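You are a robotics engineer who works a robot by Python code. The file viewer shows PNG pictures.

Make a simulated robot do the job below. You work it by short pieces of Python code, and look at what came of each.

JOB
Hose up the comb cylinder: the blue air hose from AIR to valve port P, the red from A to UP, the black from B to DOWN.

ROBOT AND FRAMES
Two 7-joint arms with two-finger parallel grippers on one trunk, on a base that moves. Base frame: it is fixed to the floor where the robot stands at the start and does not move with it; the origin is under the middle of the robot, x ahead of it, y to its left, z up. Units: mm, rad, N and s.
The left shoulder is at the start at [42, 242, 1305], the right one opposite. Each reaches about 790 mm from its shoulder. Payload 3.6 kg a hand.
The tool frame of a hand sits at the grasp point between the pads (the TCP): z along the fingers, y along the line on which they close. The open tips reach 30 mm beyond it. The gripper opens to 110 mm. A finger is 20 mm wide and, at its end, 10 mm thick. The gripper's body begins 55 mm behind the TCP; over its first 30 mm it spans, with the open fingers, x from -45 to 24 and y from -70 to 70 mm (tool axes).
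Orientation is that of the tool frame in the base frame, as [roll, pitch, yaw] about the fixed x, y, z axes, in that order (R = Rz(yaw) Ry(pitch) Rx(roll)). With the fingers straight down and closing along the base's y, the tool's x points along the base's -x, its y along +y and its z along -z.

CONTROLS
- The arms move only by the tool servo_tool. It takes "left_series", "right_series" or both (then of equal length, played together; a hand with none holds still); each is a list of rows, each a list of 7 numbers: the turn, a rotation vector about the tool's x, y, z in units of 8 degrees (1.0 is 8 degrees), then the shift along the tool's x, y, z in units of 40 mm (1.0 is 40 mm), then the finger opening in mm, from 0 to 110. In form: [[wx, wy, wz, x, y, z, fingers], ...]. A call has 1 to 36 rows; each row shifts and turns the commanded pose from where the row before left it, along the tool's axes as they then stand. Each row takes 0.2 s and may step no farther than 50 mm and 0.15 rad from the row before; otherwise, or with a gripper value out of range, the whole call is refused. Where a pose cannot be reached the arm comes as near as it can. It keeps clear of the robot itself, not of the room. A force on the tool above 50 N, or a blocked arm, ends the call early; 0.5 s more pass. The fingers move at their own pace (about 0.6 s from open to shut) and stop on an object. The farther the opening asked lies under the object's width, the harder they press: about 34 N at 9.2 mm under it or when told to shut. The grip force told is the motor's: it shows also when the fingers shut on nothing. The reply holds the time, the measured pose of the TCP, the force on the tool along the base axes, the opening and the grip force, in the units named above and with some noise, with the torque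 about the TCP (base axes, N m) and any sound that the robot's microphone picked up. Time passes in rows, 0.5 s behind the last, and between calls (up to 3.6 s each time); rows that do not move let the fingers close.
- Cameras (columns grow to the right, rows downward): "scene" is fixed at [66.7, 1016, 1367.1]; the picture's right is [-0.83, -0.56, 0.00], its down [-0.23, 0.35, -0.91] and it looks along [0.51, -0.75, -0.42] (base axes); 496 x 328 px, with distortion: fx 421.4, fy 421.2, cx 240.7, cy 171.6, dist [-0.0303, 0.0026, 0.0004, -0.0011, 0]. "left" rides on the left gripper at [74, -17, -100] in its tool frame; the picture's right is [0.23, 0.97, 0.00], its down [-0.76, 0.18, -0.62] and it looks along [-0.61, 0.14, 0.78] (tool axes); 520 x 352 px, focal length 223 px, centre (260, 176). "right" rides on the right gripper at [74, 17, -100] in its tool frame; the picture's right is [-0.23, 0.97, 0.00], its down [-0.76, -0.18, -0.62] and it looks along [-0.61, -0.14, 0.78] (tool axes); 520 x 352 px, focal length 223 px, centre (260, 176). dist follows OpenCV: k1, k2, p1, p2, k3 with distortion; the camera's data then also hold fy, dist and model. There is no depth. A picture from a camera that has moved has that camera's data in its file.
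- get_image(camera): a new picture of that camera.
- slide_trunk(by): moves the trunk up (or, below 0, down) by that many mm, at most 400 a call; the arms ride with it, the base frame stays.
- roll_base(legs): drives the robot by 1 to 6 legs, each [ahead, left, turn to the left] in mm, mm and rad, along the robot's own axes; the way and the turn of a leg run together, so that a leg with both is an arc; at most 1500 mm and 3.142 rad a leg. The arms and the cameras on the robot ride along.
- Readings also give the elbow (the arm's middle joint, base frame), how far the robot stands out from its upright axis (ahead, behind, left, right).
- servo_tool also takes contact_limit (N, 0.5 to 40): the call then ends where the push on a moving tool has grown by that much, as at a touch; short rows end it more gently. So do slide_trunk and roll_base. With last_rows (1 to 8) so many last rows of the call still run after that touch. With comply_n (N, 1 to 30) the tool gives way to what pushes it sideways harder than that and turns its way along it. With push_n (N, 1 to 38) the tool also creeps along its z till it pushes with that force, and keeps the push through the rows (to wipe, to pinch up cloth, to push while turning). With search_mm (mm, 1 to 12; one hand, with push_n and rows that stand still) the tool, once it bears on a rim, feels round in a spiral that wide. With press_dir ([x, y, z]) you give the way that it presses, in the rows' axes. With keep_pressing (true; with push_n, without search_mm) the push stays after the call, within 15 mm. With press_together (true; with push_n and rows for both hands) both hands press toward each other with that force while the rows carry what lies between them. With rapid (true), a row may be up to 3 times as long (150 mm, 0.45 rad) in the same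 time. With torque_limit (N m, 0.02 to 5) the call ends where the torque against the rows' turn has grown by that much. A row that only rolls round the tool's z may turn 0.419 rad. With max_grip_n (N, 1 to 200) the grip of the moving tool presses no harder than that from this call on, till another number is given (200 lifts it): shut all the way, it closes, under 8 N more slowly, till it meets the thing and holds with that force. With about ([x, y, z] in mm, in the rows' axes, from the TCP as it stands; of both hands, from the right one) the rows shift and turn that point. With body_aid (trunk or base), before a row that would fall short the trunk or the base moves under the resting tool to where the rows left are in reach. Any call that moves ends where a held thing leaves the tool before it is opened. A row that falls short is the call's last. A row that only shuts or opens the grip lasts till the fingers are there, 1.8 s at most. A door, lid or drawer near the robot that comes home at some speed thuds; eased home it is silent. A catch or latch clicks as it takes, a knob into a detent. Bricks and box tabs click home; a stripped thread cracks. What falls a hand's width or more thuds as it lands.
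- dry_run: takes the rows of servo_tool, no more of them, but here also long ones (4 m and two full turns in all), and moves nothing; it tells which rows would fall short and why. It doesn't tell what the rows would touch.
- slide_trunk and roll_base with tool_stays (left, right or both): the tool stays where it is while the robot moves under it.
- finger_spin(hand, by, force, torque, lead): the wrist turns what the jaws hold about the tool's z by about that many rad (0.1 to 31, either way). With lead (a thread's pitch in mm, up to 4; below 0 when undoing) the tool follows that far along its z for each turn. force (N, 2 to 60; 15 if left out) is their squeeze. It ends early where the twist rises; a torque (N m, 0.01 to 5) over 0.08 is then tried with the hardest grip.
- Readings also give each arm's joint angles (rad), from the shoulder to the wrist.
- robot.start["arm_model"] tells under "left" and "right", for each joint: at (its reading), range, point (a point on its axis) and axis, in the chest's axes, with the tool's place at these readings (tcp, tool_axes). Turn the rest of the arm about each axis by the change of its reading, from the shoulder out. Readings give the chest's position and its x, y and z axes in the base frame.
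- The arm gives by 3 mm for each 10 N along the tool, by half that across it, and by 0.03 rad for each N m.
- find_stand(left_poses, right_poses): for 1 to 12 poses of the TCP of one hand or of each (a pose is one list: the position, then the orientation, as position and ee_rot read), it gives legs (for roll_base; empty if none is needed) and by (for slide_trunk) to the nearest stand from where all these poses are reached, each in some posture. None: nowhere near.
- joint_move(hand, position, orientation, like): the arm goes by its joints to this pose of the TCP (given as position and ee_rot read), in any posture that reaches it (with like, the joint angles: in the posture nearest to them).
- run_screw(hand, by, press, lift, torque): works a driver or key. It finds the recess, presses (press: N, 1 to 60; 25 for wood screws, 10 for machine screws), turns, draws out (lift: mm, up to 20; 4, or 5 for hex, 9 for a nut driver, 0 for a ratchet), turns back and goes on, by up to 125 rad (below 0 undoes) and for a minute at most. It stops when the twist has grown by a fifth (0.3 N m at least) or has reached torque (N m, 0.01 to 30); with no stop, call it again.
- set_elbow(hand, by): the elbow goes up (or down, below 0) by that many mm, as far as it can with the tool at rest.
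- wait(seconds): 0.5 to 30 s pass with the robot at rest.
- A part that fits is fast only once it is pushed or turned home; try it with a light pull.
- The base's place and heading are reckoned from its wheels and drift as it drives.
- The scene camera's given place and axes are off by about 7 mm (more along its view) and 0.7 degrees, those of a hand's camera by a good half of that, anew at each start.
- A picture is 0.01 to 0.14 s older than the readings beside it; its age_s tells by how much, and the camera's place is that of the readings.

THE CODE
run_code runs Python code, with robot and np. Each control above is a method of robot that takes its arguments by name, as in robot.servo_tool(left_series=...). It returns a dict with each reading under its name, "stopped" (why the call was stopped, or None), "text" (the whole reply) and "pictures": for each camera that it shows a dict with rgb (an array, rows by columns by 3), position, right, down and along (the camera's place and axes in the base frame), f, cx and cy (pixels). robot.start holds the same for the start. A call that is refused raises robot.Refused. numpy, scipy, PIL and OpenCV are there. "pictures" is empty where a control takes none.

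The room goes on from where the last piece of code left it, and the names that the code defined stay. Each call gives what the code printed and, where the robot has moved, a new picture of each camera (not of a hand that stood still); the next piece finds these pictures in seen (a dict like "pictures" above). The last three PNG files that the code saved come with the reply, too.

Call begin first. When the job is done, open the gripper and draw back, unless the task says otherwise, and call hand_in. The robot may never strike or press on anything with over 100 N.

Request:
begin()

```text
The code runs in /workdir/runs/start0.
clock: 0.0
left_position: [302.1, 365.5, 1225.5]
left_ee_rot: [-3.141, 0.0, -3.139]
left_contact_force: [-0.9, 0.3, 0.3]
left_moment: [0.03, 0.06, 0.01]
left_finger_gap: 109.9
left_grip_force: 0.0
left_joint angles: [1.251, 1.435, -0.735, 2.265, 2.859, -2.55, 1.885]
left_elbow: [106.4, 545.2, 1303.6]
right_position: [280.0, 52.6, 1199.9]
right_ee_rot: [-3.141, 0.003, 3.141]
right_contact_force: [-0.4, -0.6, 0.2]
right_moment: [-0.01, 0.02, 0.0]
right_finger_gap: 110.1
right_grip_force: 0.1
right_joint angles: [1.963, 0.059, -1.559, 1.941, -1.806, 1.787, -1.829]
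right_elbow: [338.9, -233.1, 1407.4]
trunk travel left (down, up): [-419.0, 344.0]
robot x, y, heading: [-0.6, 0.6, 0.002]
stands out: [409.0, 279.0, 618.0, 302.0]
chest position: [22.3, 0.2, 1306.3]
chest axes: [[0.9981, 0.0, -0.0623], [0.0, 1.0, -0.0002], [0.0623, 0.0002, 0.9981]]
at 0 s; pictures: scene, right, left
```

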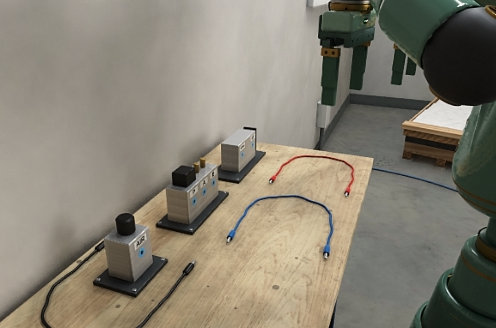

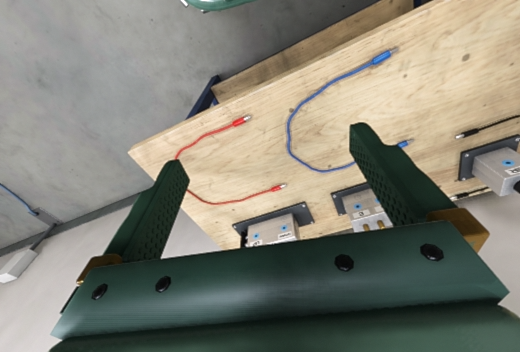

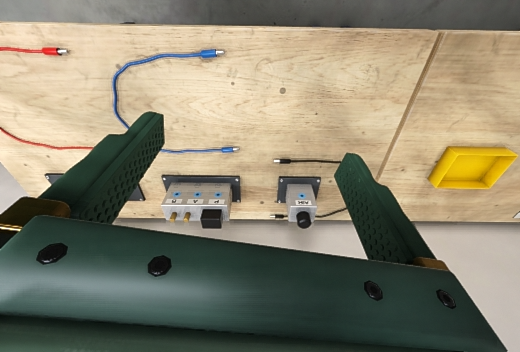

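```python
from PIL import Image
import cv2, os
print(robot.start.keys())
for k,v in robot.start['pictures'].items():
    print(k,{a:b for a,b in v.items() if a!='rgb'})
    Image.fromarray(v['rgb']).resize((v['rgb'].shape[1]*3,v['rgb'].shape[0]*3),Image.BICUBIC).save(f'{k}.png')
print(robot.start['arm_model'])
print(os.getcwd(), os.listdir('.'))
```

```text
dict_keys(['stopped', 'text', 'clock', 'left_position', 'left_ee_rot', 'left_contact_force', 'left_moment', 'left_finger_gap', 'left_grip_force', 'left_joint angles', 'left_elbow', 'right_position', 'right_ee_rot', 'right_contact_force', 'right_moment', 'right_finger_gap', 'right_grip_force', 'right_joint angles', 'right_elbow', 'trunk travel left (down, up)', 'robot x, y, heading', 'stands out', 'chest position', 'chest axes', 'pictures', 'arm_model'])
scene {'position': array([  66.7, 1016. , 1367.1]), 'right': array([-0.8296, -0.5584,  0.    ]), 'down': array([-0.2349,  0.349 , -0.9072]), 'along': array([ 0.5066, -0.7526, -0.4207]), 'f': 421.4, 'cx': 240.7, 'cy': 171.6, 'fy': 421.2, 'dist': array([-0.0303,  0.0026,  0.0004, -0.0011,  0.    ]), 'model': 'radial', 'age_s': 0.079}
right {'position': array([ 206.6,   69.8, 1301. ]), 'right': array([2.271e-01, 9.739e-01, 5.000e-04]), 'down': array([ 0.7623, -0.1781,  0.6222]), 'along': array([ 0.6061, -0.1408, -0.7828]), 'f': 223.0, 'cx': 260.0, 'cy': 176.0, 'age_s': 0.052}
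left {'position': array([ 228.6,  347.5, 1327.8]), 'right': array([-2.282e-01,  9.736e-01, -8.000e-04]), 'down': array([0.7613, 0.1789, 0.6232]), 'along': array([ 0.607 ,  0.1416, -0.782 ]), 'f': 223.0, 'cx': 260.0, 'cy': 176.0, 'age_s': 0.032}
{'left': {'at': [1.25123, 1.43414, -0.73443, 2.26491, 2.85902, -2.54923, 1.88478], 'range': [[-1.15192, 2.96706], [-0.40143, 2.56563], [-2.56563, 2.56563], [0.03491, 2.51327], [-2.86234, 2.86234], [-2.86234, 2.86234], [-3.00197, 3.00197]], 'point': [[19.5, 173.4, 0.3], [19.5, 241.4, 0.3], [31.6, 334.2, -3.7], [85.1, 547.9, 1.5], [157.6, 503.5, 47.4], [271.3, 365.6, 127.5], [274.8, 365.6, 72.6]], 'axis': [[0.0, -1.0, -0.0002], [0.3139, -0.0002, 0.9495], [-0.1294, -0.9907, 0.0426], [0.4878, -0.1009, -0.8671], [-0.5808, 0.704, -0.4087], [-0.8535, 0.2663, 0.4479], [-0.0623, -0.0003, 0.9981]], 'slides': [False, False, False, False, False, False, False], 'tcp': [283.2, 365.7, -62.1], 'tool_axes': [[-0.9981, -0.0011, -0.0623], [-0.0011, 1.0, 0.0002], [0.0623, 0.0003, -0.9981]]}, 'right': {'at': [1.96402, 0.05934, -1.55823, 1.94133, -1.80694, 1.78792, -1.82841], 'range': [[-1.15192, 2.96706], [-0.40143, 2.56563], [-2.56563, 2.56563], [0.03491, 2.51327], [-2.86234, 2.86234], [-2.86234, 2.86234], [-3.00197, 3.00197]], 'point': [[19.5, -174.0, 0.2], [19.5, -242.0, 0.2], [105.8, -247.6, 36.0], [308.6, -231.4, 120.6], [307.7, -134.8, 121.6], [251.5, 51.6, 100.8], [254.9, 51.7, 45.9]], 'axis': [[0.0, -1.0, -0.0002], [0.3835, 0.0002, -0.9235], [0.9219, -0.0594, 0.3828], [-0.3842, -0.0127, 0.9232], [-0.2872, 0.9519, -0.1064], [-0.8046, 0.221, -0.5512], [0.0622, 0.0004, -0.9981]], 'slides': [False, False, False, False, False, False, False], 'tcp': [263.3, 51.7, -88.9], 'tool_axes': [[-0.9981, 0.0003, -0.0622], [0.0003, 1.0, 0.0004], [0.0622, 0.0004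, -0.9981]]}}
/workdir/runs/start0 ['now.json', '.link', '.new', '.mark', 'scene.png', '.shown', 'printed.txt', 'left.png', 'pics', 'right.png']
at 0 s; pictures: scene.png, right.png, left.png
```

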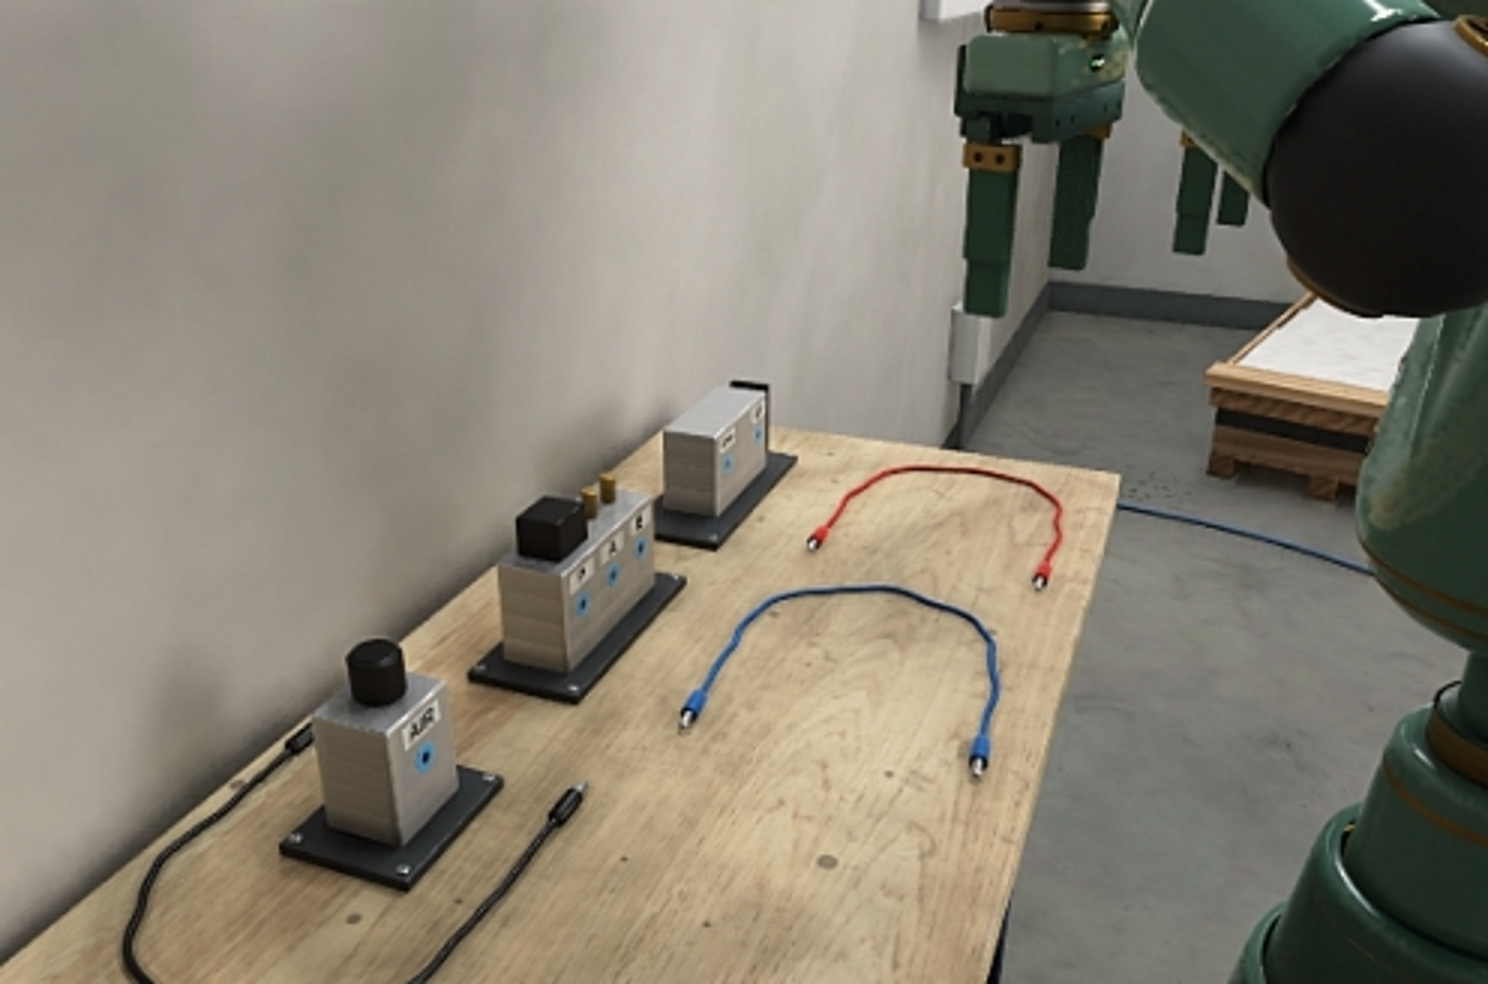

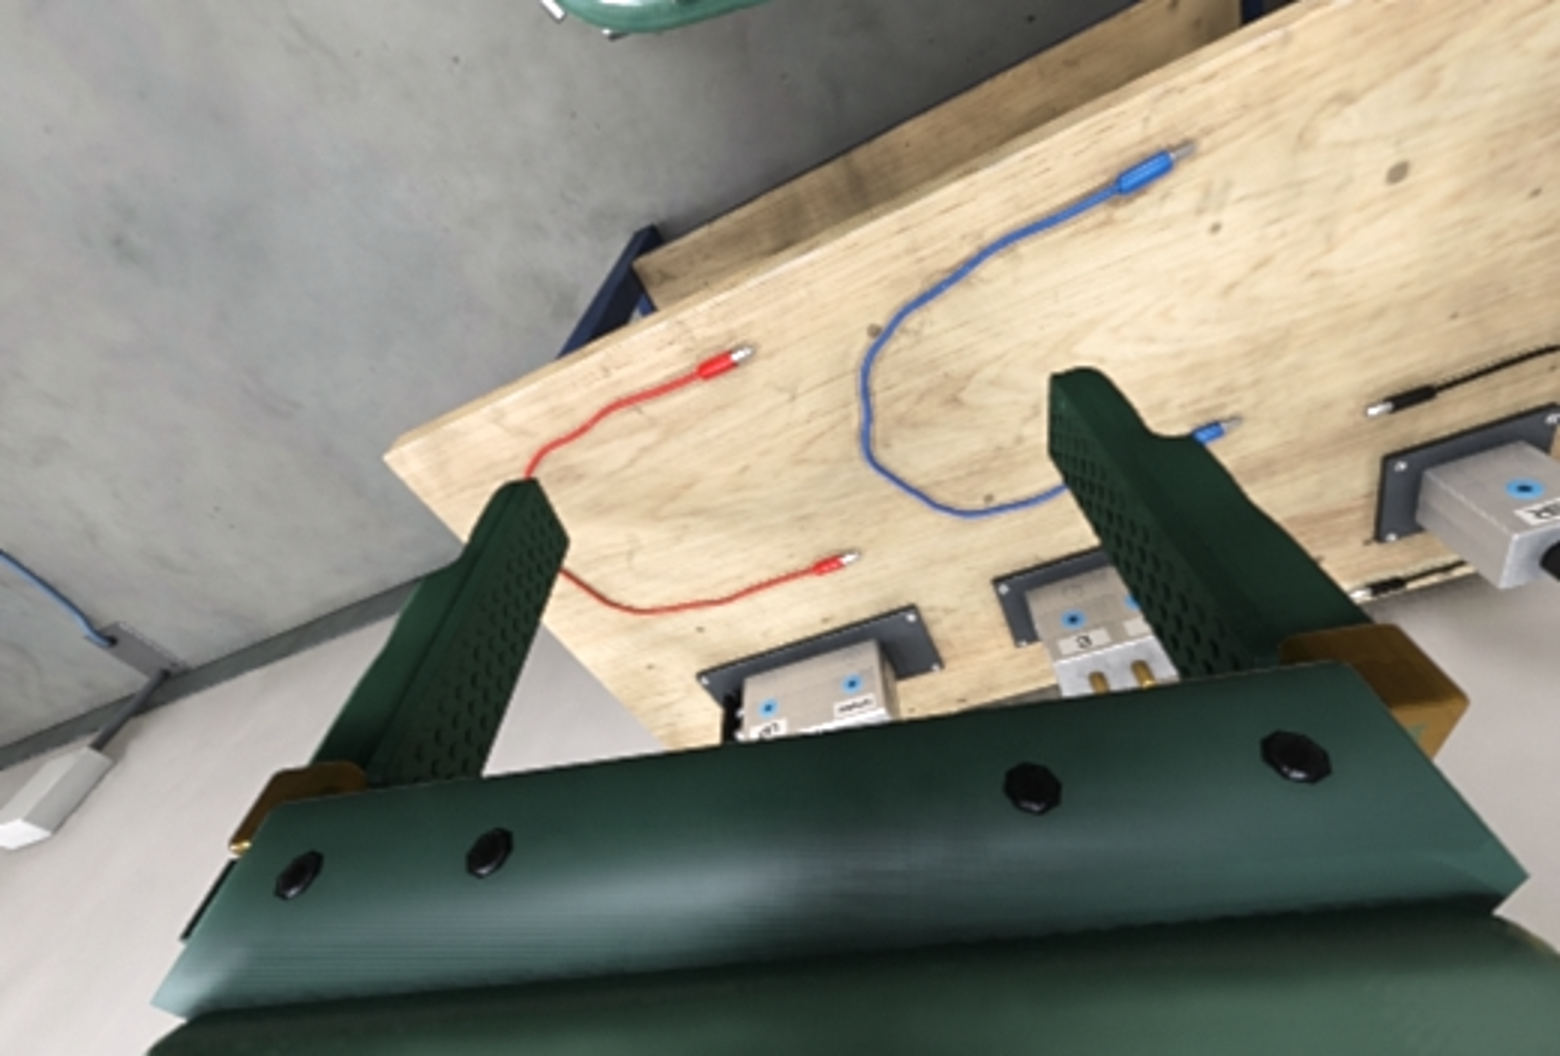

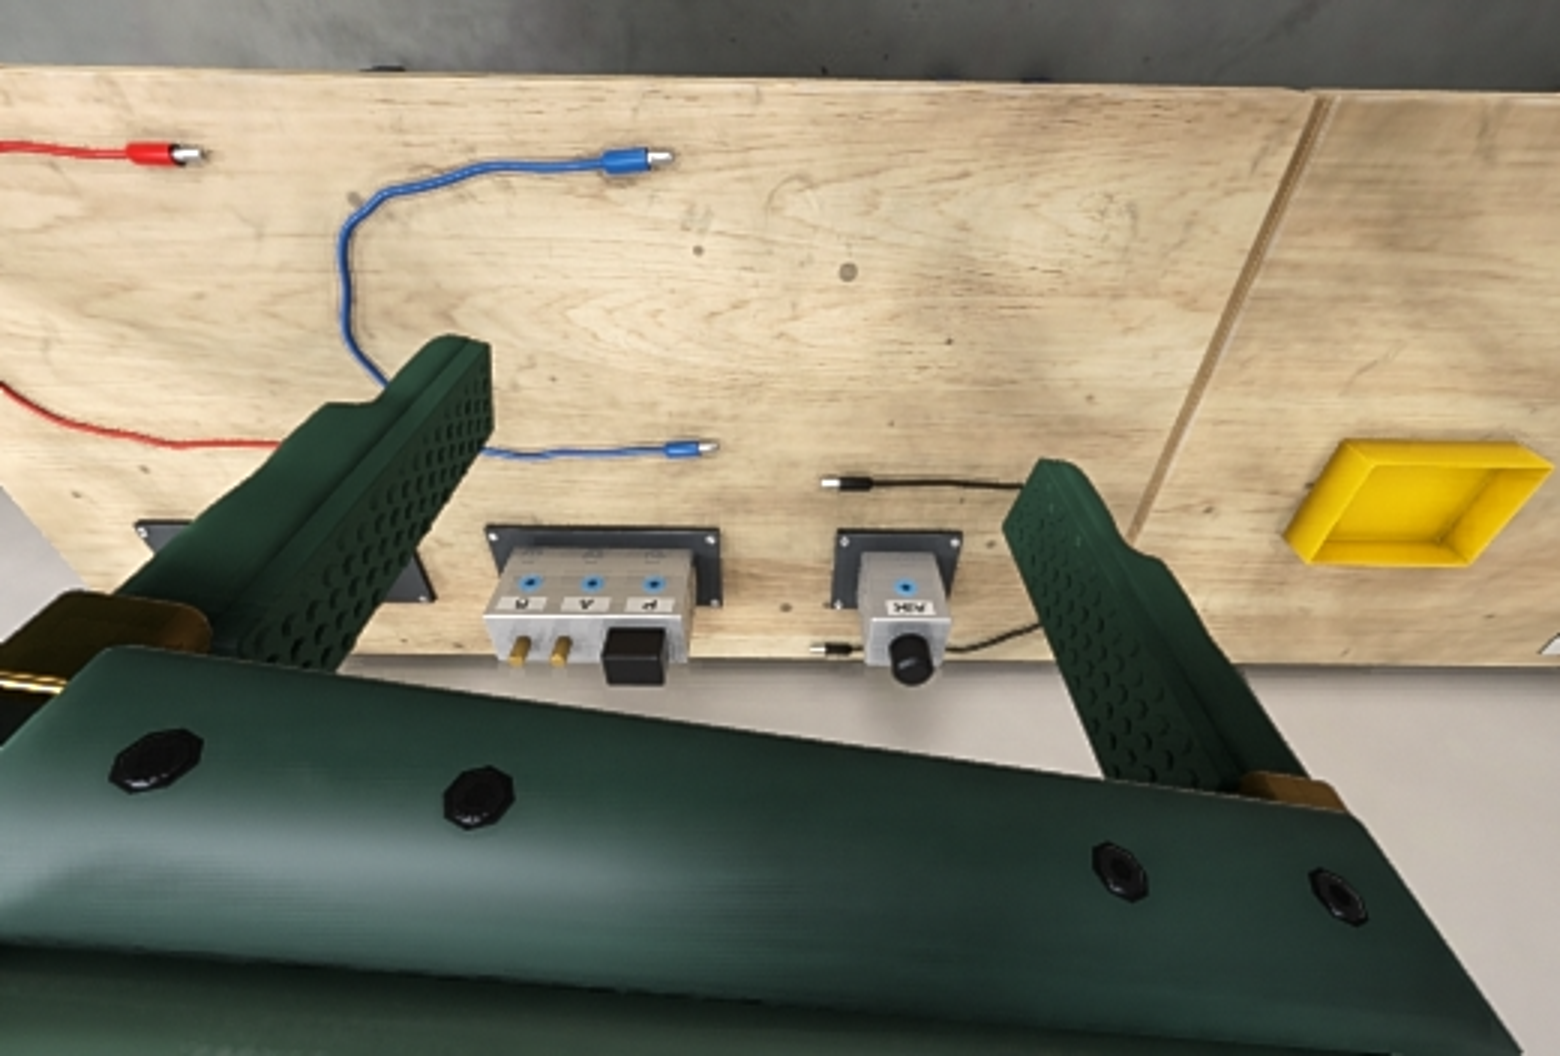

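```python
from scipy.spatial.transform import Rotation as Rot
np.set_printoptions(precision=2,suppress=True,linewidth=160)
def ray(c,uv):
    u,v=uv
    if 'dist' in c:
        K=np.array([[c['f'],0,c['cx']],[0,c.get('fy',c['f']),c['cy']],[0,0,1]])
        x,y=cv2.undistortPoints(np.array([[[u,v]]],float),K,np.array(c['dist']))[0,0]
    else:
        x=(u-c['cx'])/c['f'];y=(v-c['cy'])/c['f']
    d=np.array(c['along'])+x*np.array(c['right'])+y*np.array(c['down'])
    return np.array(c['position'],float),d/np.linalg.norm(d)
def proj(c,p):
    q=np.array(p,float)-c['position']
    z=q@c['along'];x=q@c['right']/z;y=q@c['down']/z
    if 'dist' in c:
        k1,k2,p1,p2,k3=c['dist'];r2=x*x+y*y
        s=1+k1*r2+k2*r2*r2
        x,y=x*s+2*p1*x*y+p2*(r2+2*x*x),y*s+p1*(r2+2*y*y)+2*p2*x*y
    return np.array([c['cx']+c['f']*x,c['cy']+c.get('fy',c['f'])*y])
def tri(obs):
    A=np.zeros((3,3));b=np.zeros(3)
    for c,uv in obs:
        o,d=ray(c,uv);M=np.eye(3)-np.outer(d,d);A+=M;b+=M@o
    p=np.linalg.solve(A,b)
    return p,[np.round(proj(c,p)-np.array(uv),1).tolist() for c,uv in obs]
def onz(c,uv,z):
    o,d=ray(c,uv);return o+d*(z-o[2])/d[2]
def onx(c,uv,x):
    o,d=ray(c,uv);return o+d*(x-o[0])/d[0]
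P0=robot.start['pictures'];S,L,Rr=P0['scene'],P0['left'],P0['right']
def s3(u,v,k=3): return ((u+.5)/k-.5,(v+.5)/k-.5)
pts={'blue near tip':[(S,(977,777)),(L,(675,157)),(Rr,(1194,147))],
'blue far tip':[(S,(682,730)),(L,(719,447)),(Rr,(1241,421))],
'red near tip':[(S,(1038,589)),(L,(206,155)),(Rr,(752,352))],
'red far tip':[(S,(811,549)),(Rr,(859,556))],
'black near tip':[(S,(586,783)),(L,(822,483)),(Rr,(1368,411))],
'black far tip':[(L,(811,650)),(Rr,(1353,596))],
'AIR':[(S,(425,757)),(L,(905,587)),(Rr,(1524,488))],
'P':[(S,(583,604)),(L,(654,584))],
'A':[(S,(613,575)),(L,(592,583))],
'B':[(S,(641,548)),(L,(530,583)),(Rr,(1073,619))],
'c1':[(S,(728,463)),(Rr,(852,684))],
'c2':[(S,(759,433)),(Rr,(768,708))],
'knot':[(S,(827,862)),(L,(848,271)),(Rr,(1398,172))],
'knot2':[(S,(889,774)),(L,(698,250)),(Rr,(1215,229))],
'knot3':[(S,(624,859)),(L,(949,342))],
}
for k,o in pts.items():
    print(k,*tri([(c,s3(*uv)) for c,uv in o]))
```

```text
blue near tip [330.62 301.63 822.47] [[-0.7, -1.8], [1.9, 2.5], [-2.0, -3.4]]
blue far tip [545.22 367.64 820.74] [[-1.6, -2.6], [1.0, 0.4], [-1.7, -2.8]]
red near tip [401.39  -2.84 819.29] [[-0.1, -1.8], [4.5, 2.5], [-2.1, -2.0]]
red far tip [619.29  47.83 820.64] [[-1.3, -1.5], [-0.5, -2.0]]
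black near tip [558.88 464.17 823.75] [[-1.5, -2.1], [0.4, 0.1], [-1.1, -2.0]]
black far tip [776.78 509.35 830.49] [[-0.2, 0.5], [-0.0, -0.6]]
AIR [617.54 555.9  877.76] [[-1.9, -2.5], [0.0, -0.2], [-0.9, -2.3]]
P [669.65 329.3  870.53] [[-1.0, -1.1], [0.1, -1.3]]
A [683.44 272.77 868.69] [[-1.0, -1.1], [0.1, -1.3]]
B [690.33 223.37 876.68] [[-0.8, -2.5], [1.8, -0.5], [-1.6, -1.4]]
c1 [736.22  17.65 874.68] [[-1.0, -1.5], [-0.3, -1.9]]
c2 [755.59 -72.47 874.36] [[-0.9, -1.4], [-0.2, -1.7]]
knot [377.34 435.51 816.81] [[-0.8, -1.6], [0.8, 1.9], [-1.5, -3.2]]
knot2 [387.93 325.47 816.26] [[-0.5, -1.8], [1.7, 2.0], [-2.1, -2.8]]
knot3 [432.44 532.61 838.25] [[14.7, 8.2], [0.1, 13.4]]
at 0 s; pictures: none, as the robot has not moved
```

```python
TH=np.radians(12.5)
U=np.array([np.cos(TH),np.sin(TH),0]);V=np.array([-np.sin(TH),np.cos(TH),0]);Z=np.array([0,0,1.])
def B(p): p=np.array(p,float); return np.array([p@U,p@V,p[2]])
def W(u,v,z): return u*U+v*V+z*Z
def toolR(yaw,tilt):
    # yaw: heading of the forward (-x tool) direction in base; tilt: fingers lean forward
    f=np.array([np.cos(yaw),np.sin(yaw),0])
    z=np.sin(tilt)*f-np.cos(tilt)*Z; x=-(np.cos(tilt)*f+np.sin(tilt)*Z); y=np.cross(z,x)
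    return np.stack([x,y,z],1)
def rpy(R): return Rot.from_matrix(R).as_euler('xyz')
def Rof(e): return Rot.from_euler('xyz',e).as_matrix()
def pose6(p,R): return [float(a) for a in list(p)+list(rpy(R))]
for k,o in pts.items():
    print(k,B(tri([(c,s3(*uv)) for c,uv in o])[0]))
for uv in [(100,66),(700,77),(1300,90),(400,655),(800,658),(1400,664),(1325,95),(1135,535),(1345,440),(1310,562),(1550,465)]:
    print(uv,B(onz(L,s3(*uv),815)))
print('right end',B(onz(Rr,s3(385,457),815)),B(onz(Rr,s3(660,740),815)))
for tilt in (0,15,30):
    R=toolR(TH,np.radians(tilt))
    print(tilt)
    for nm,h,ps in [('AIR,P','left',[W(700,409,897),W(700,176,897)]),('A,B','left',[W(700,120,897),W(700,68,897)]),('cyl','right',[W(700,-142,897),W(700,-234,897)])]:
        try:
            r=robot.find_stand(**{h+'_poses':[pose6(p,R) for p in ps]});print(nm,r['text'])
        except Exception as e: print(nm,e)
```

```text
blue near tip [388.07 222.92 822.47]
blue far tip [611.86 240.92 820.74]
red near tip [391.26 -89.65 819.29]
red far tip [614.96 -87.34 820.64]
black near tip [646.1  332.21 823.75]
black far tip [868.62 329.15 830.49]
AIR [723.22 409.06 877.76]
P [725.05 176.56 870.53]
A [726.28 118.38 868.69]
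B [722.31  68.66 876.68]
c1 [ 722.59 -142.11  874.68]
c2 [ 721.99 -234.29  874.36]
knot [462.65 343.52 816.81]
knot2 [449.18 233.8  816.26]
knot3 [537.46 426.38 838.25]
(100, 66) [ 338.3  -140.69  815.  ]
(700, 77) [339.48 238.26 815.  ]
(1300, 90) [341.76 623.78 815.  ]
(400, 655) [ 898.62 -143.15  815.  ]
(800, 658) [897.85 318.58 815.  ]
(1400, 664) [ 899.33 1018.84  815.  ]
(1325, 95) [344.26 641.26 815.  ]
(1135, 535) [710.23 643.64 815.  ]
(1345, 440) [599.98 792.48 815.  ]
(1310, 562) [743.27 834.04 815.  ]
(1550, 465) [623.76 992.94 815.  ]
right end [ 347.91 -414.45  815.  ] [ 801.35 -422.77  815.  ]
0
AIR,P legs: [[75.0, 75.0, 0.0]]
by: -200.0
A,B legs: [[150.0, -75.0, 0.0]]
by: -100.0
cyl legs: [[75.0, 75.0, 0.0], [0.0, 0.0, 0.262]]
by: -300.0
15
AIR,P legs: [[75.0, 75.0, 0.0]]
by: -100.0
A,B legs: []
by: -300.0
cyl legs: [[75.0, 75.0, 0.0]]
by: -300.0
30
AIR,P legs: [[75.0, 0.0, 0.0]]
by: -100.0
A,B legs: []
by: -200.0
cyl legs: [[75.0, 75.0, 0.0]]
by: -200.0
at 0 s; pictures: scene
```

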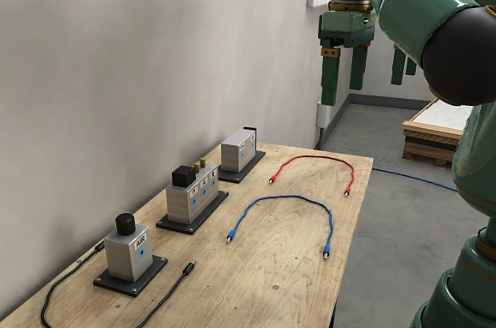

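```python
print([B(onz(Rr,s3(620,33),z)) for z in (100,200,300,400)])
st=robot.slide_trunk(by=-180);print(st['text'])
```

```text
[array([ 153.08, -202.83,  100.  ]), array([ 158.39, -183.99,  200.  ]), array([ 163.69, -165.15,  300.  ]), array([ 169.  , -146.31,  400.  ])]
clock: 2.8
left_position: [301.0, 365.9, 1046.2]
left_ee_rot: [-3.141, -0.002, -3.139]
left_contact_force: [-0.1, -0.3, 0.2]
left_moment: [-0.02, 0.0, -0.02]
left_finger_gap: 109.9
left_grip_force: 0.0
left_joint angles: [1.154, 1.656, -0.48, 2.421, 2.819, -2.32, 1.702]
left_elbow: [98.7, 553.6, 1150.4]
right_position: [279.1, 51.5, 1020.5]
right_ee_rot: [-3.141, 0.003, 3.141]
right_contact_force: [-0.6, 0.6, -0.2]
right_moment: [0.01, 0.0, 0.0]
right_finger_gap: 110.1
right_grip_force: 0.1
right_joint angles: [2.213, 0.016, -1.562, 2.065, -1.676, 1.656, -1.627]
right_elbow: [378.6, -214.8, 1255.5]
trunk travel left (down, up): [-239.0, 524.0]
robot x, y, heading: [-0.6, 0.6, 0.002]
stands out: [453.0, 279.0, 623.0, 297.0]
chest position: [75.5, 0.4, 1125.9]
chest axes: [[0.9784, 0.0, -0.2067], [0.0, 1.0, -0.0002], [0.2067, 0.0002, 0.9784]]
at 3 s; pictures: scene, right, left
```

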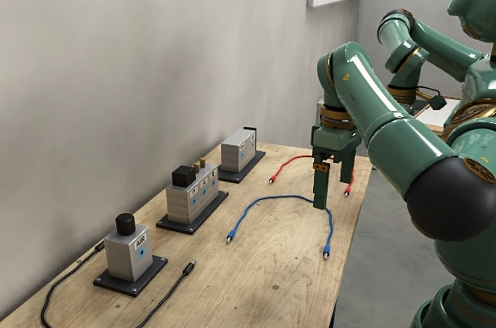

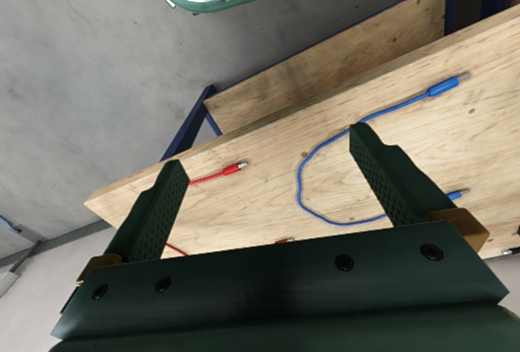

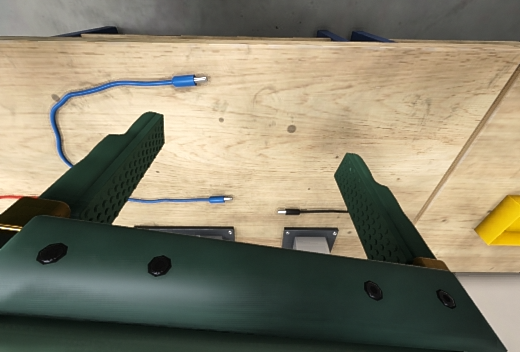

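```python
import time,json
ST={'st':st}
GR={'left':110,'right':110}
def upd(r):
    if 'left_position' in r: ST['st']=r
    return r
def cur(h):
    s=ST['st'];return np.array(s[h+'_position'],float),Rof(s[h+'_ee_rot'])
def rows_to(p0,R0,p1,R1,g,step=30,astep=0.12,n=None):
    rv=Rot.from_matrix(R0.T@R1).as_rotvec()
    if n is None: n=max(1,int(np.ceil(np.linalg.norm(p1-p0)/step)),int(np.ceil(np.linalg.norm(rv)/astep)))
    rows=[];R=R0.copy();dR=Rot.from_rotvec(rv/n).as_matrix()
    for i in range(n):
        s=R.T@(p1-p0)/n
        rows.append([float(a) for a in list(rv/n/np.radians(8))+list(s/40)+[g]])
        R=R@dR
    return rows
def path_rows(h,wps,g=None,step=30,astep=0.12):
    p,R=cur(h);g=GR[h] if g is None else g;rows=[]
    for p1,R1 in wps:
        p1=p if p1 is None else np.array(p1,float);R1=R if R1 is None else R1
        rows+=rows_to(p,R,p1,R1,g,step,astep);p,R=p1,R1
    return rows
def brief(r,h):
    p=np.array(r[h+'_position']);R=Rof(r[h+'_ee_rot'])
    f=-R[:,0];yaw=np.degrees(np.arctan2(R[1,1],R[0,1]))-90
    print(f"[{h}] t={r['clock']} B={B(p)} yawB={(yaw-np.degrees(TH)+180)%360-180:.1f} tilt={np.degrees(np.arcsin(f[2])):.1f} roll={np.degrees(np.arcsin(R[2,1])):.1f} F_B={B(r[h+'_contact_force'])} gap={r[h+'_finger_gap']} grip={r[h+'_grip_force']} q={np.array(r[h+'_joint angles'])} stopped={r['stopped']}")
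    known=('clock','left_','right_','trunk travel','robot x','stands out','chest ')
    for l in r['text'].split('\n'):
        if not l.startswith(known) and l.strip(): print('   >',l)
def dry(h,wps,g=None):
    r=robot.dry_run(**{h+'_series':path_rows(h,wps,g,step=45,astep=0.14)[:36]});return r['text']
def go(h,wps,g=None,step=30,astep=0.12,quiet=False,**kw):
    if g is not None: GR[h]=g
    rows=path_rows(h,wps,g,step,astep)
    while rows:
        r=upd(robot.servo_tool(**{h+'_series':rows[:36]},**kw));rows=rows[36:]
        if r['stopped']: break
    if not quiet or r['stopped']: brief(r,h)
    return r
def TR(yawB,tilt): return toolR(TH+np.radians(yawB),np.radians(tilt))
print(dry('left',[(W(560,330,1000),TR(0,25))]))
print(dry('right',[(W(560,-170,1000),TR(0,25))]))
```

```text
every row is in reach
every row is in reach
at 3 s; pictures: scene
```

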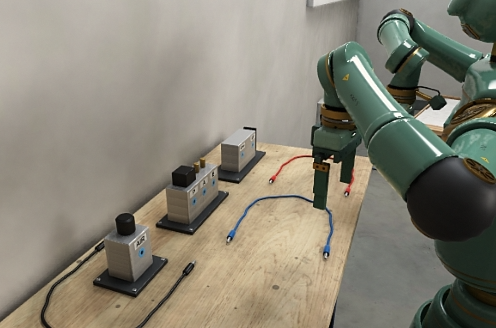

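```python
def big(c,name,k=3,box=None):
    im=Image.fromarray(c['rgb'])
    if box: im=im.crop(box)
    im.resize((im.width*k,im.height*k),Image.BICUBIC).save(name+'.png')
r=go('right',[(W(600,-170,990),TR(0,15))]);R1=r['pictures']['right']
r=go('left',[(W(600,300,990),TR(0,15))]);L1=r['pictures']['left']
big(R1,'a');big(L1,'b')
```

```text
[right] t=5.7 B=[ 600.83 -168.23  988.2 ] yawB=-0.1 tilt=14.4 roll=0.1 F_B=[-0.14 -0.17 -0.1 ] gap=110.1 grip=0.1 q=[ 2.09  0.17 -1.91  1.23 -1.79  1.46 -2.75] stopped=None
   > right joints allow a turn about the tool's z of: [6.109, -0.175]
Traceback (most recent call last):
  File "code6", line 6, in <module>
    r=go('right',[(W(600,-170,990),TR(0,15))]);R1=r['pictures']['right']
                                                  ~~~~~~~~~~~~~^^^^^^^^^
KeyError: 'right'
at 6 s; pictures: scene, right
```

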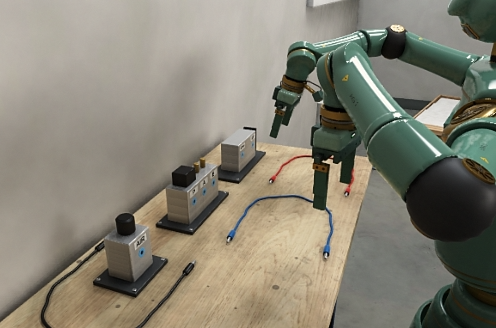

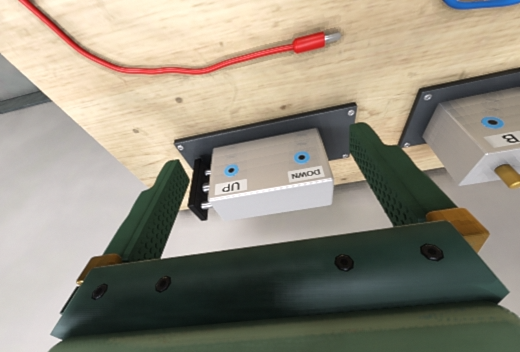

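```python
def snap(cam):
    r=robot.get_image(camera=cam);upd(r)
    c=dict(r['pictures'][cam])
    if cam!='scene':
        c['tp'],c['tR']=cur(cam)
    return c
r=robot.get_image(camera='right');print(r.keys());print(r['text'])
R1=snap('right')
r=go('left',[(W(600,300,990),TR(0,15))]);L1=snap('left')
big(R1,'a');big(L1,'b')
```

```text
dict_keys(['stopped', 'text', 'taken', 'pictures'])
taken
[left] t=8.0 B=[602.12 298.25 993.1 ] yawB=-0.0 tilt=15.0 roll=0.1 F_B=[ 0.34 -0.79  0.1 ] gap=109.9 grip=0.0 q=[ 1.08  1.05 -0.46  1.8   2.07 -2.43  1.57] stopped=None
   > left joints allow a turn about the tool's z of: [4.712, -1.571]
at 8 s; pictures: scene, left, a.png, b.png
```

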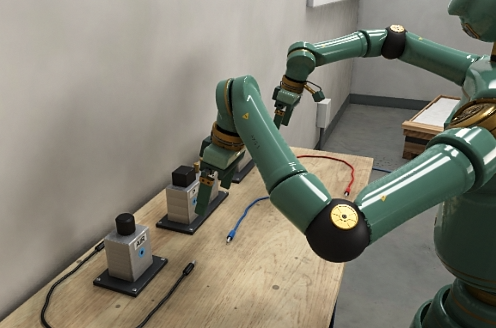

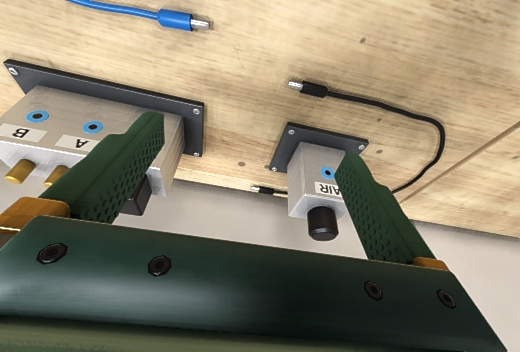

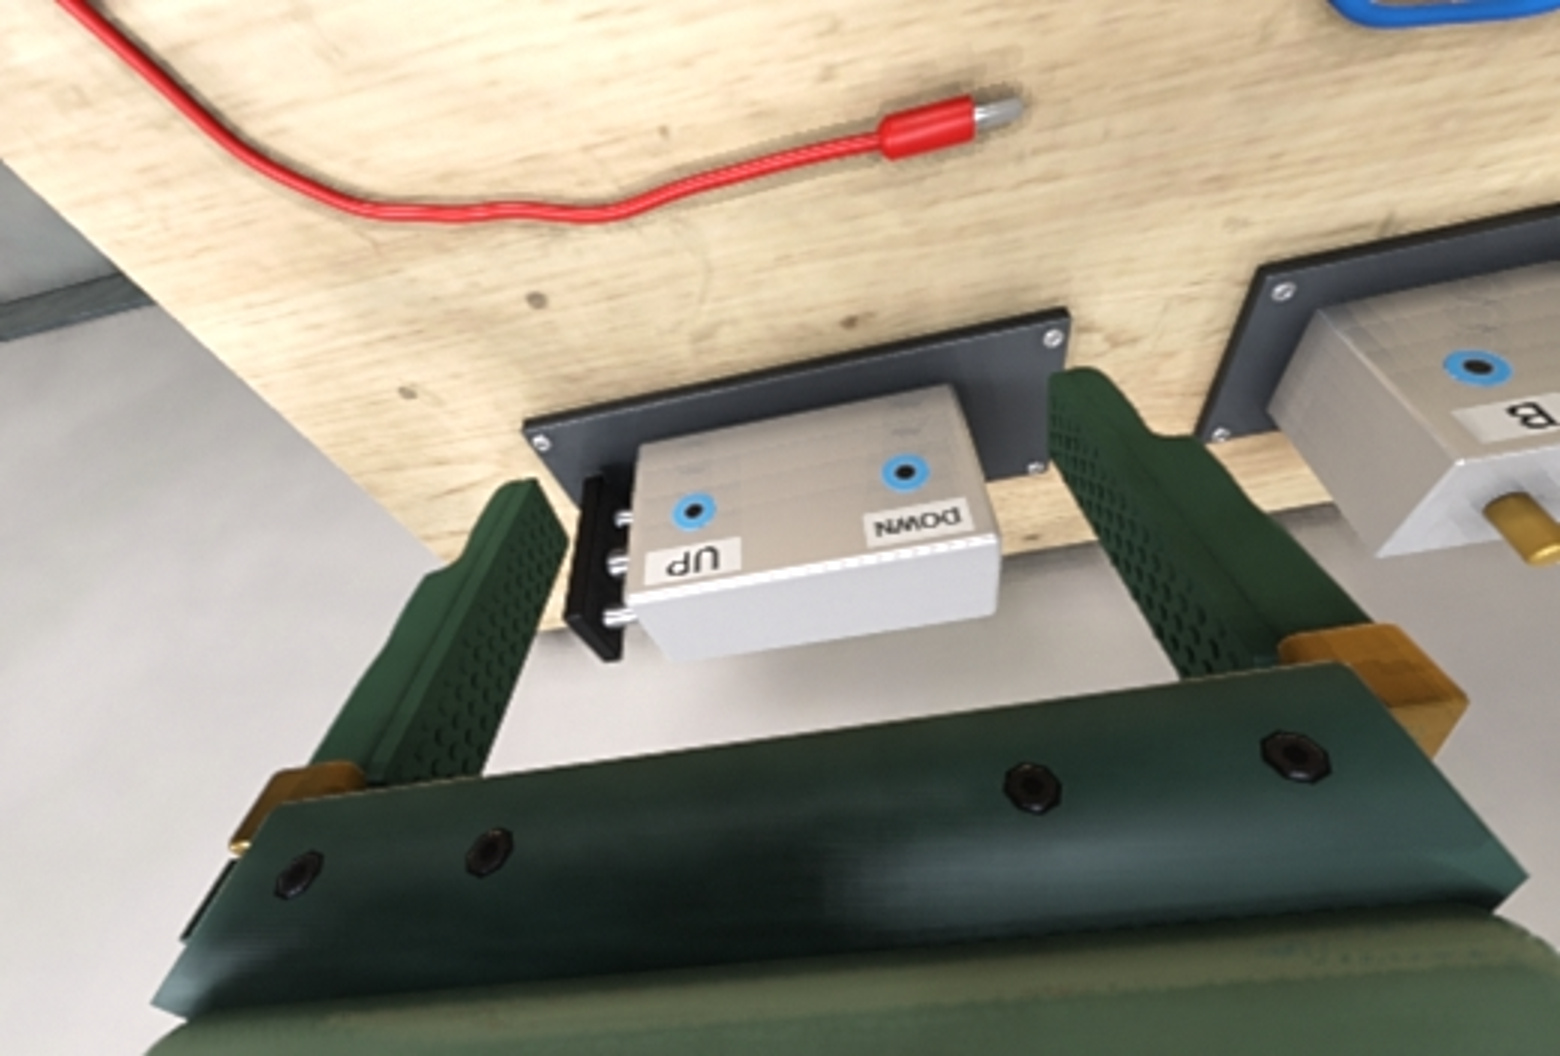

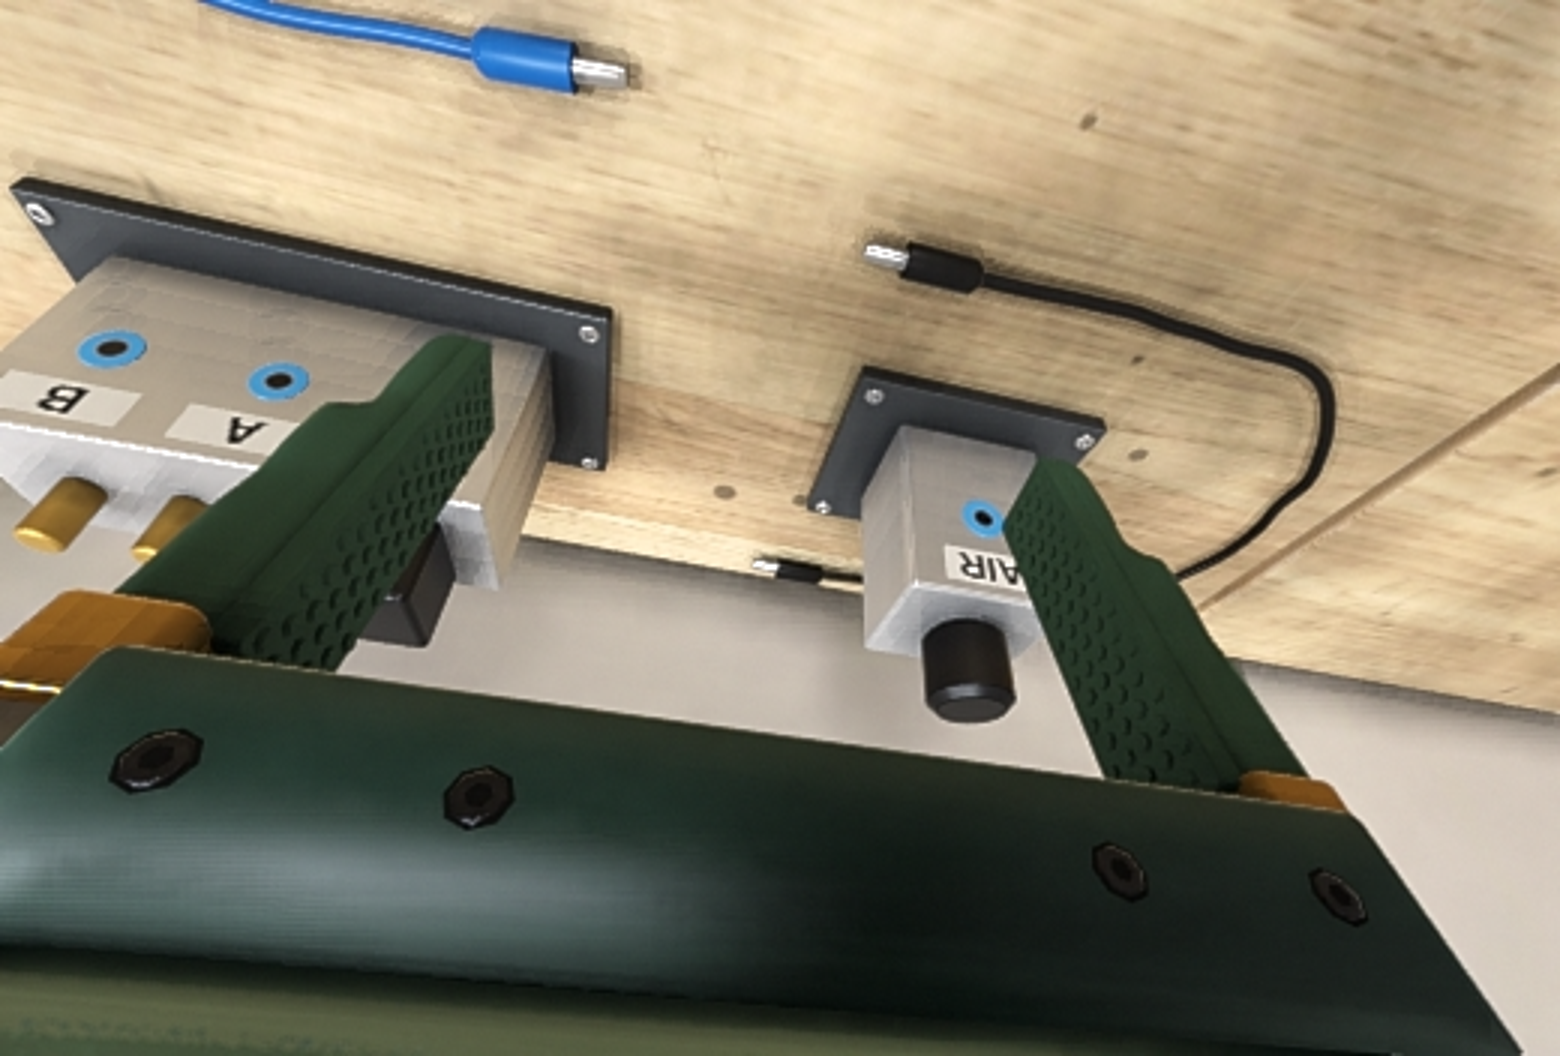

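```python
from scipy.optimize import least_squares
AM=robot.start['arm_model']
def fk_chest(h,q,full=False):
    m=AM[h];R=np.eye(3);t=np.zeros(3);P=[]
    for i in range(7):
        a=np.array(m['axis'][i]);a=a/np.linalg.norm(a);p=np.array(m['point'][i])
        P.append(R@p+t)
        Ri=Rot.from_rotvec(a*(q[i]-m['at'][i])).as_matrix()
        t=R@(p-Ri@p)+t;R=R@Ri
    tp=R@np.array(m['tcp'])+t;tR=R@np.array(m['tool_axes']).T
    return (tp,tR,P) if full else (tp,tR)
def chest(s=None):
    s=s or ST['st'];return np.array(s['chest position']),np.array(s['chest axes']).T
def fk(h,q,ch=None):
    cp,cR=ch or chest();tp,tR,P=fk_chest(h,q,True);return cp+cR@tp,cR@tR,[cp+cR@p for p in P]
for h in('left','right'):
    p,R,P=fk(h,ST['st'][h+'_joint angles']);print(p-cur(h)[0],Rot.from_matrix(R.T@cur(h)[1]).as_rotvec(),[B(x) for x in P])
def ik(h,p,R,q0,ch=None,w=3.0):
    rg=np.array(AM[h]['range']);q0=np.clip(q0,rg[:,0]+.06,rg[:,1]-.06)
    def f(q):
        a,b,_=fk(h,q,ch);return np.r_[a-p,300*Rot.from_matrix(b.T@R).as_rotvec(),w*(q-q0)]
    s=least_squares(f,q0,bounds=(rg[:,0]+.05,rg[:,1]-.05))
    return s.x,np.linalg.norm(s.fun[:6])
print(tri([(P0['right'],s3(620,33)),(seen['right'] if False else dict(P0['right'],position=P0['right']['position']+np.array([-1,-1,-179.5])),(192,11))]))
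print(ST['st']['text'])
```

```text
[-0.36  0.75 -0.63] [0. 0. 0.] [array([ 129.99,  149.1 , 1123.35]), array([ 144.71,  215.49, 1123.34]), array([ 197.19,  287.13, 1093.56]), array([ 343.02,  442.37, 1037.07]), array([ 424.39,  409.27, 1077.27]), array([ 552.31,  298.47, 1175.84]), array([ 566.74,  298.62, 1122.76])]
[0.61 0.26 0.84] [ 0.  0. -0.] [array([  54.78, -190.06, 1123.28]), array([  40.06, -256.45, 1123.29]), array([ 122.66, -290.93, 1150.65]), array([ 328.42, -346.35, 1206.67]), array([ 414.19, -302.06, 1203.02]), array([ 554.31, -168.74, 1172.53]), array([ 568.15, -168.5 , 1119.29])]
(array([194.49, -90.83, 475.59]), [[-0.1, -1.3], [0.3, 1.6]])
clock: 8.0
left_position: [523.3, 421.5, 993.1]
left_ee_rot: [3.14, 0.262, -2.924]
left_contact_force: [0.5, -0.7, 0.1]
left_moment: [0.01, 0.05, -0.02]
left_finger_gap: 109.9
left_grip_force: 0.0
left_joint angles: [1.084, 1.051, -0.459, 1.799, 2.073, -2.428, 1.569]
left_elbow: [236.9, 507.2, 1037.0]
right_position: [623.5, -34.1, 987.7]
right_ee_rot: [3.139, 0.252, -2.927]
right_contact_force: [0.6, 0.9, -0.3]
right_moment: [0.04, -0.01, 0.0]
right_finger_gap: 110.1
right_grip_force: 0.0
right_joint angles: [2.08, 0.169, -1.909, 1.229, -1.794, 1.461, -2.754]
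right_elbow: [394.5, -269.2, 1206.5]
left joints allow a turn about the tool's z of: [4.712, -1.571]
trunk travel left (down, up): [-239.0, 524.0]
robot x, y, heading: [-0.6, 0.6, 0.002]
stands out: [655.0, 279.0, 582.0, 341.0]
chest position: [75.5, 0.3, 1127.1]
chest axes: [[0.9784, 0.0, -0.2066], [0.0, 1.0, -0.0001], [0.2066, 0.0001, 0.9784]]
at 8 s; pictures: none, as the robot has not moved
```

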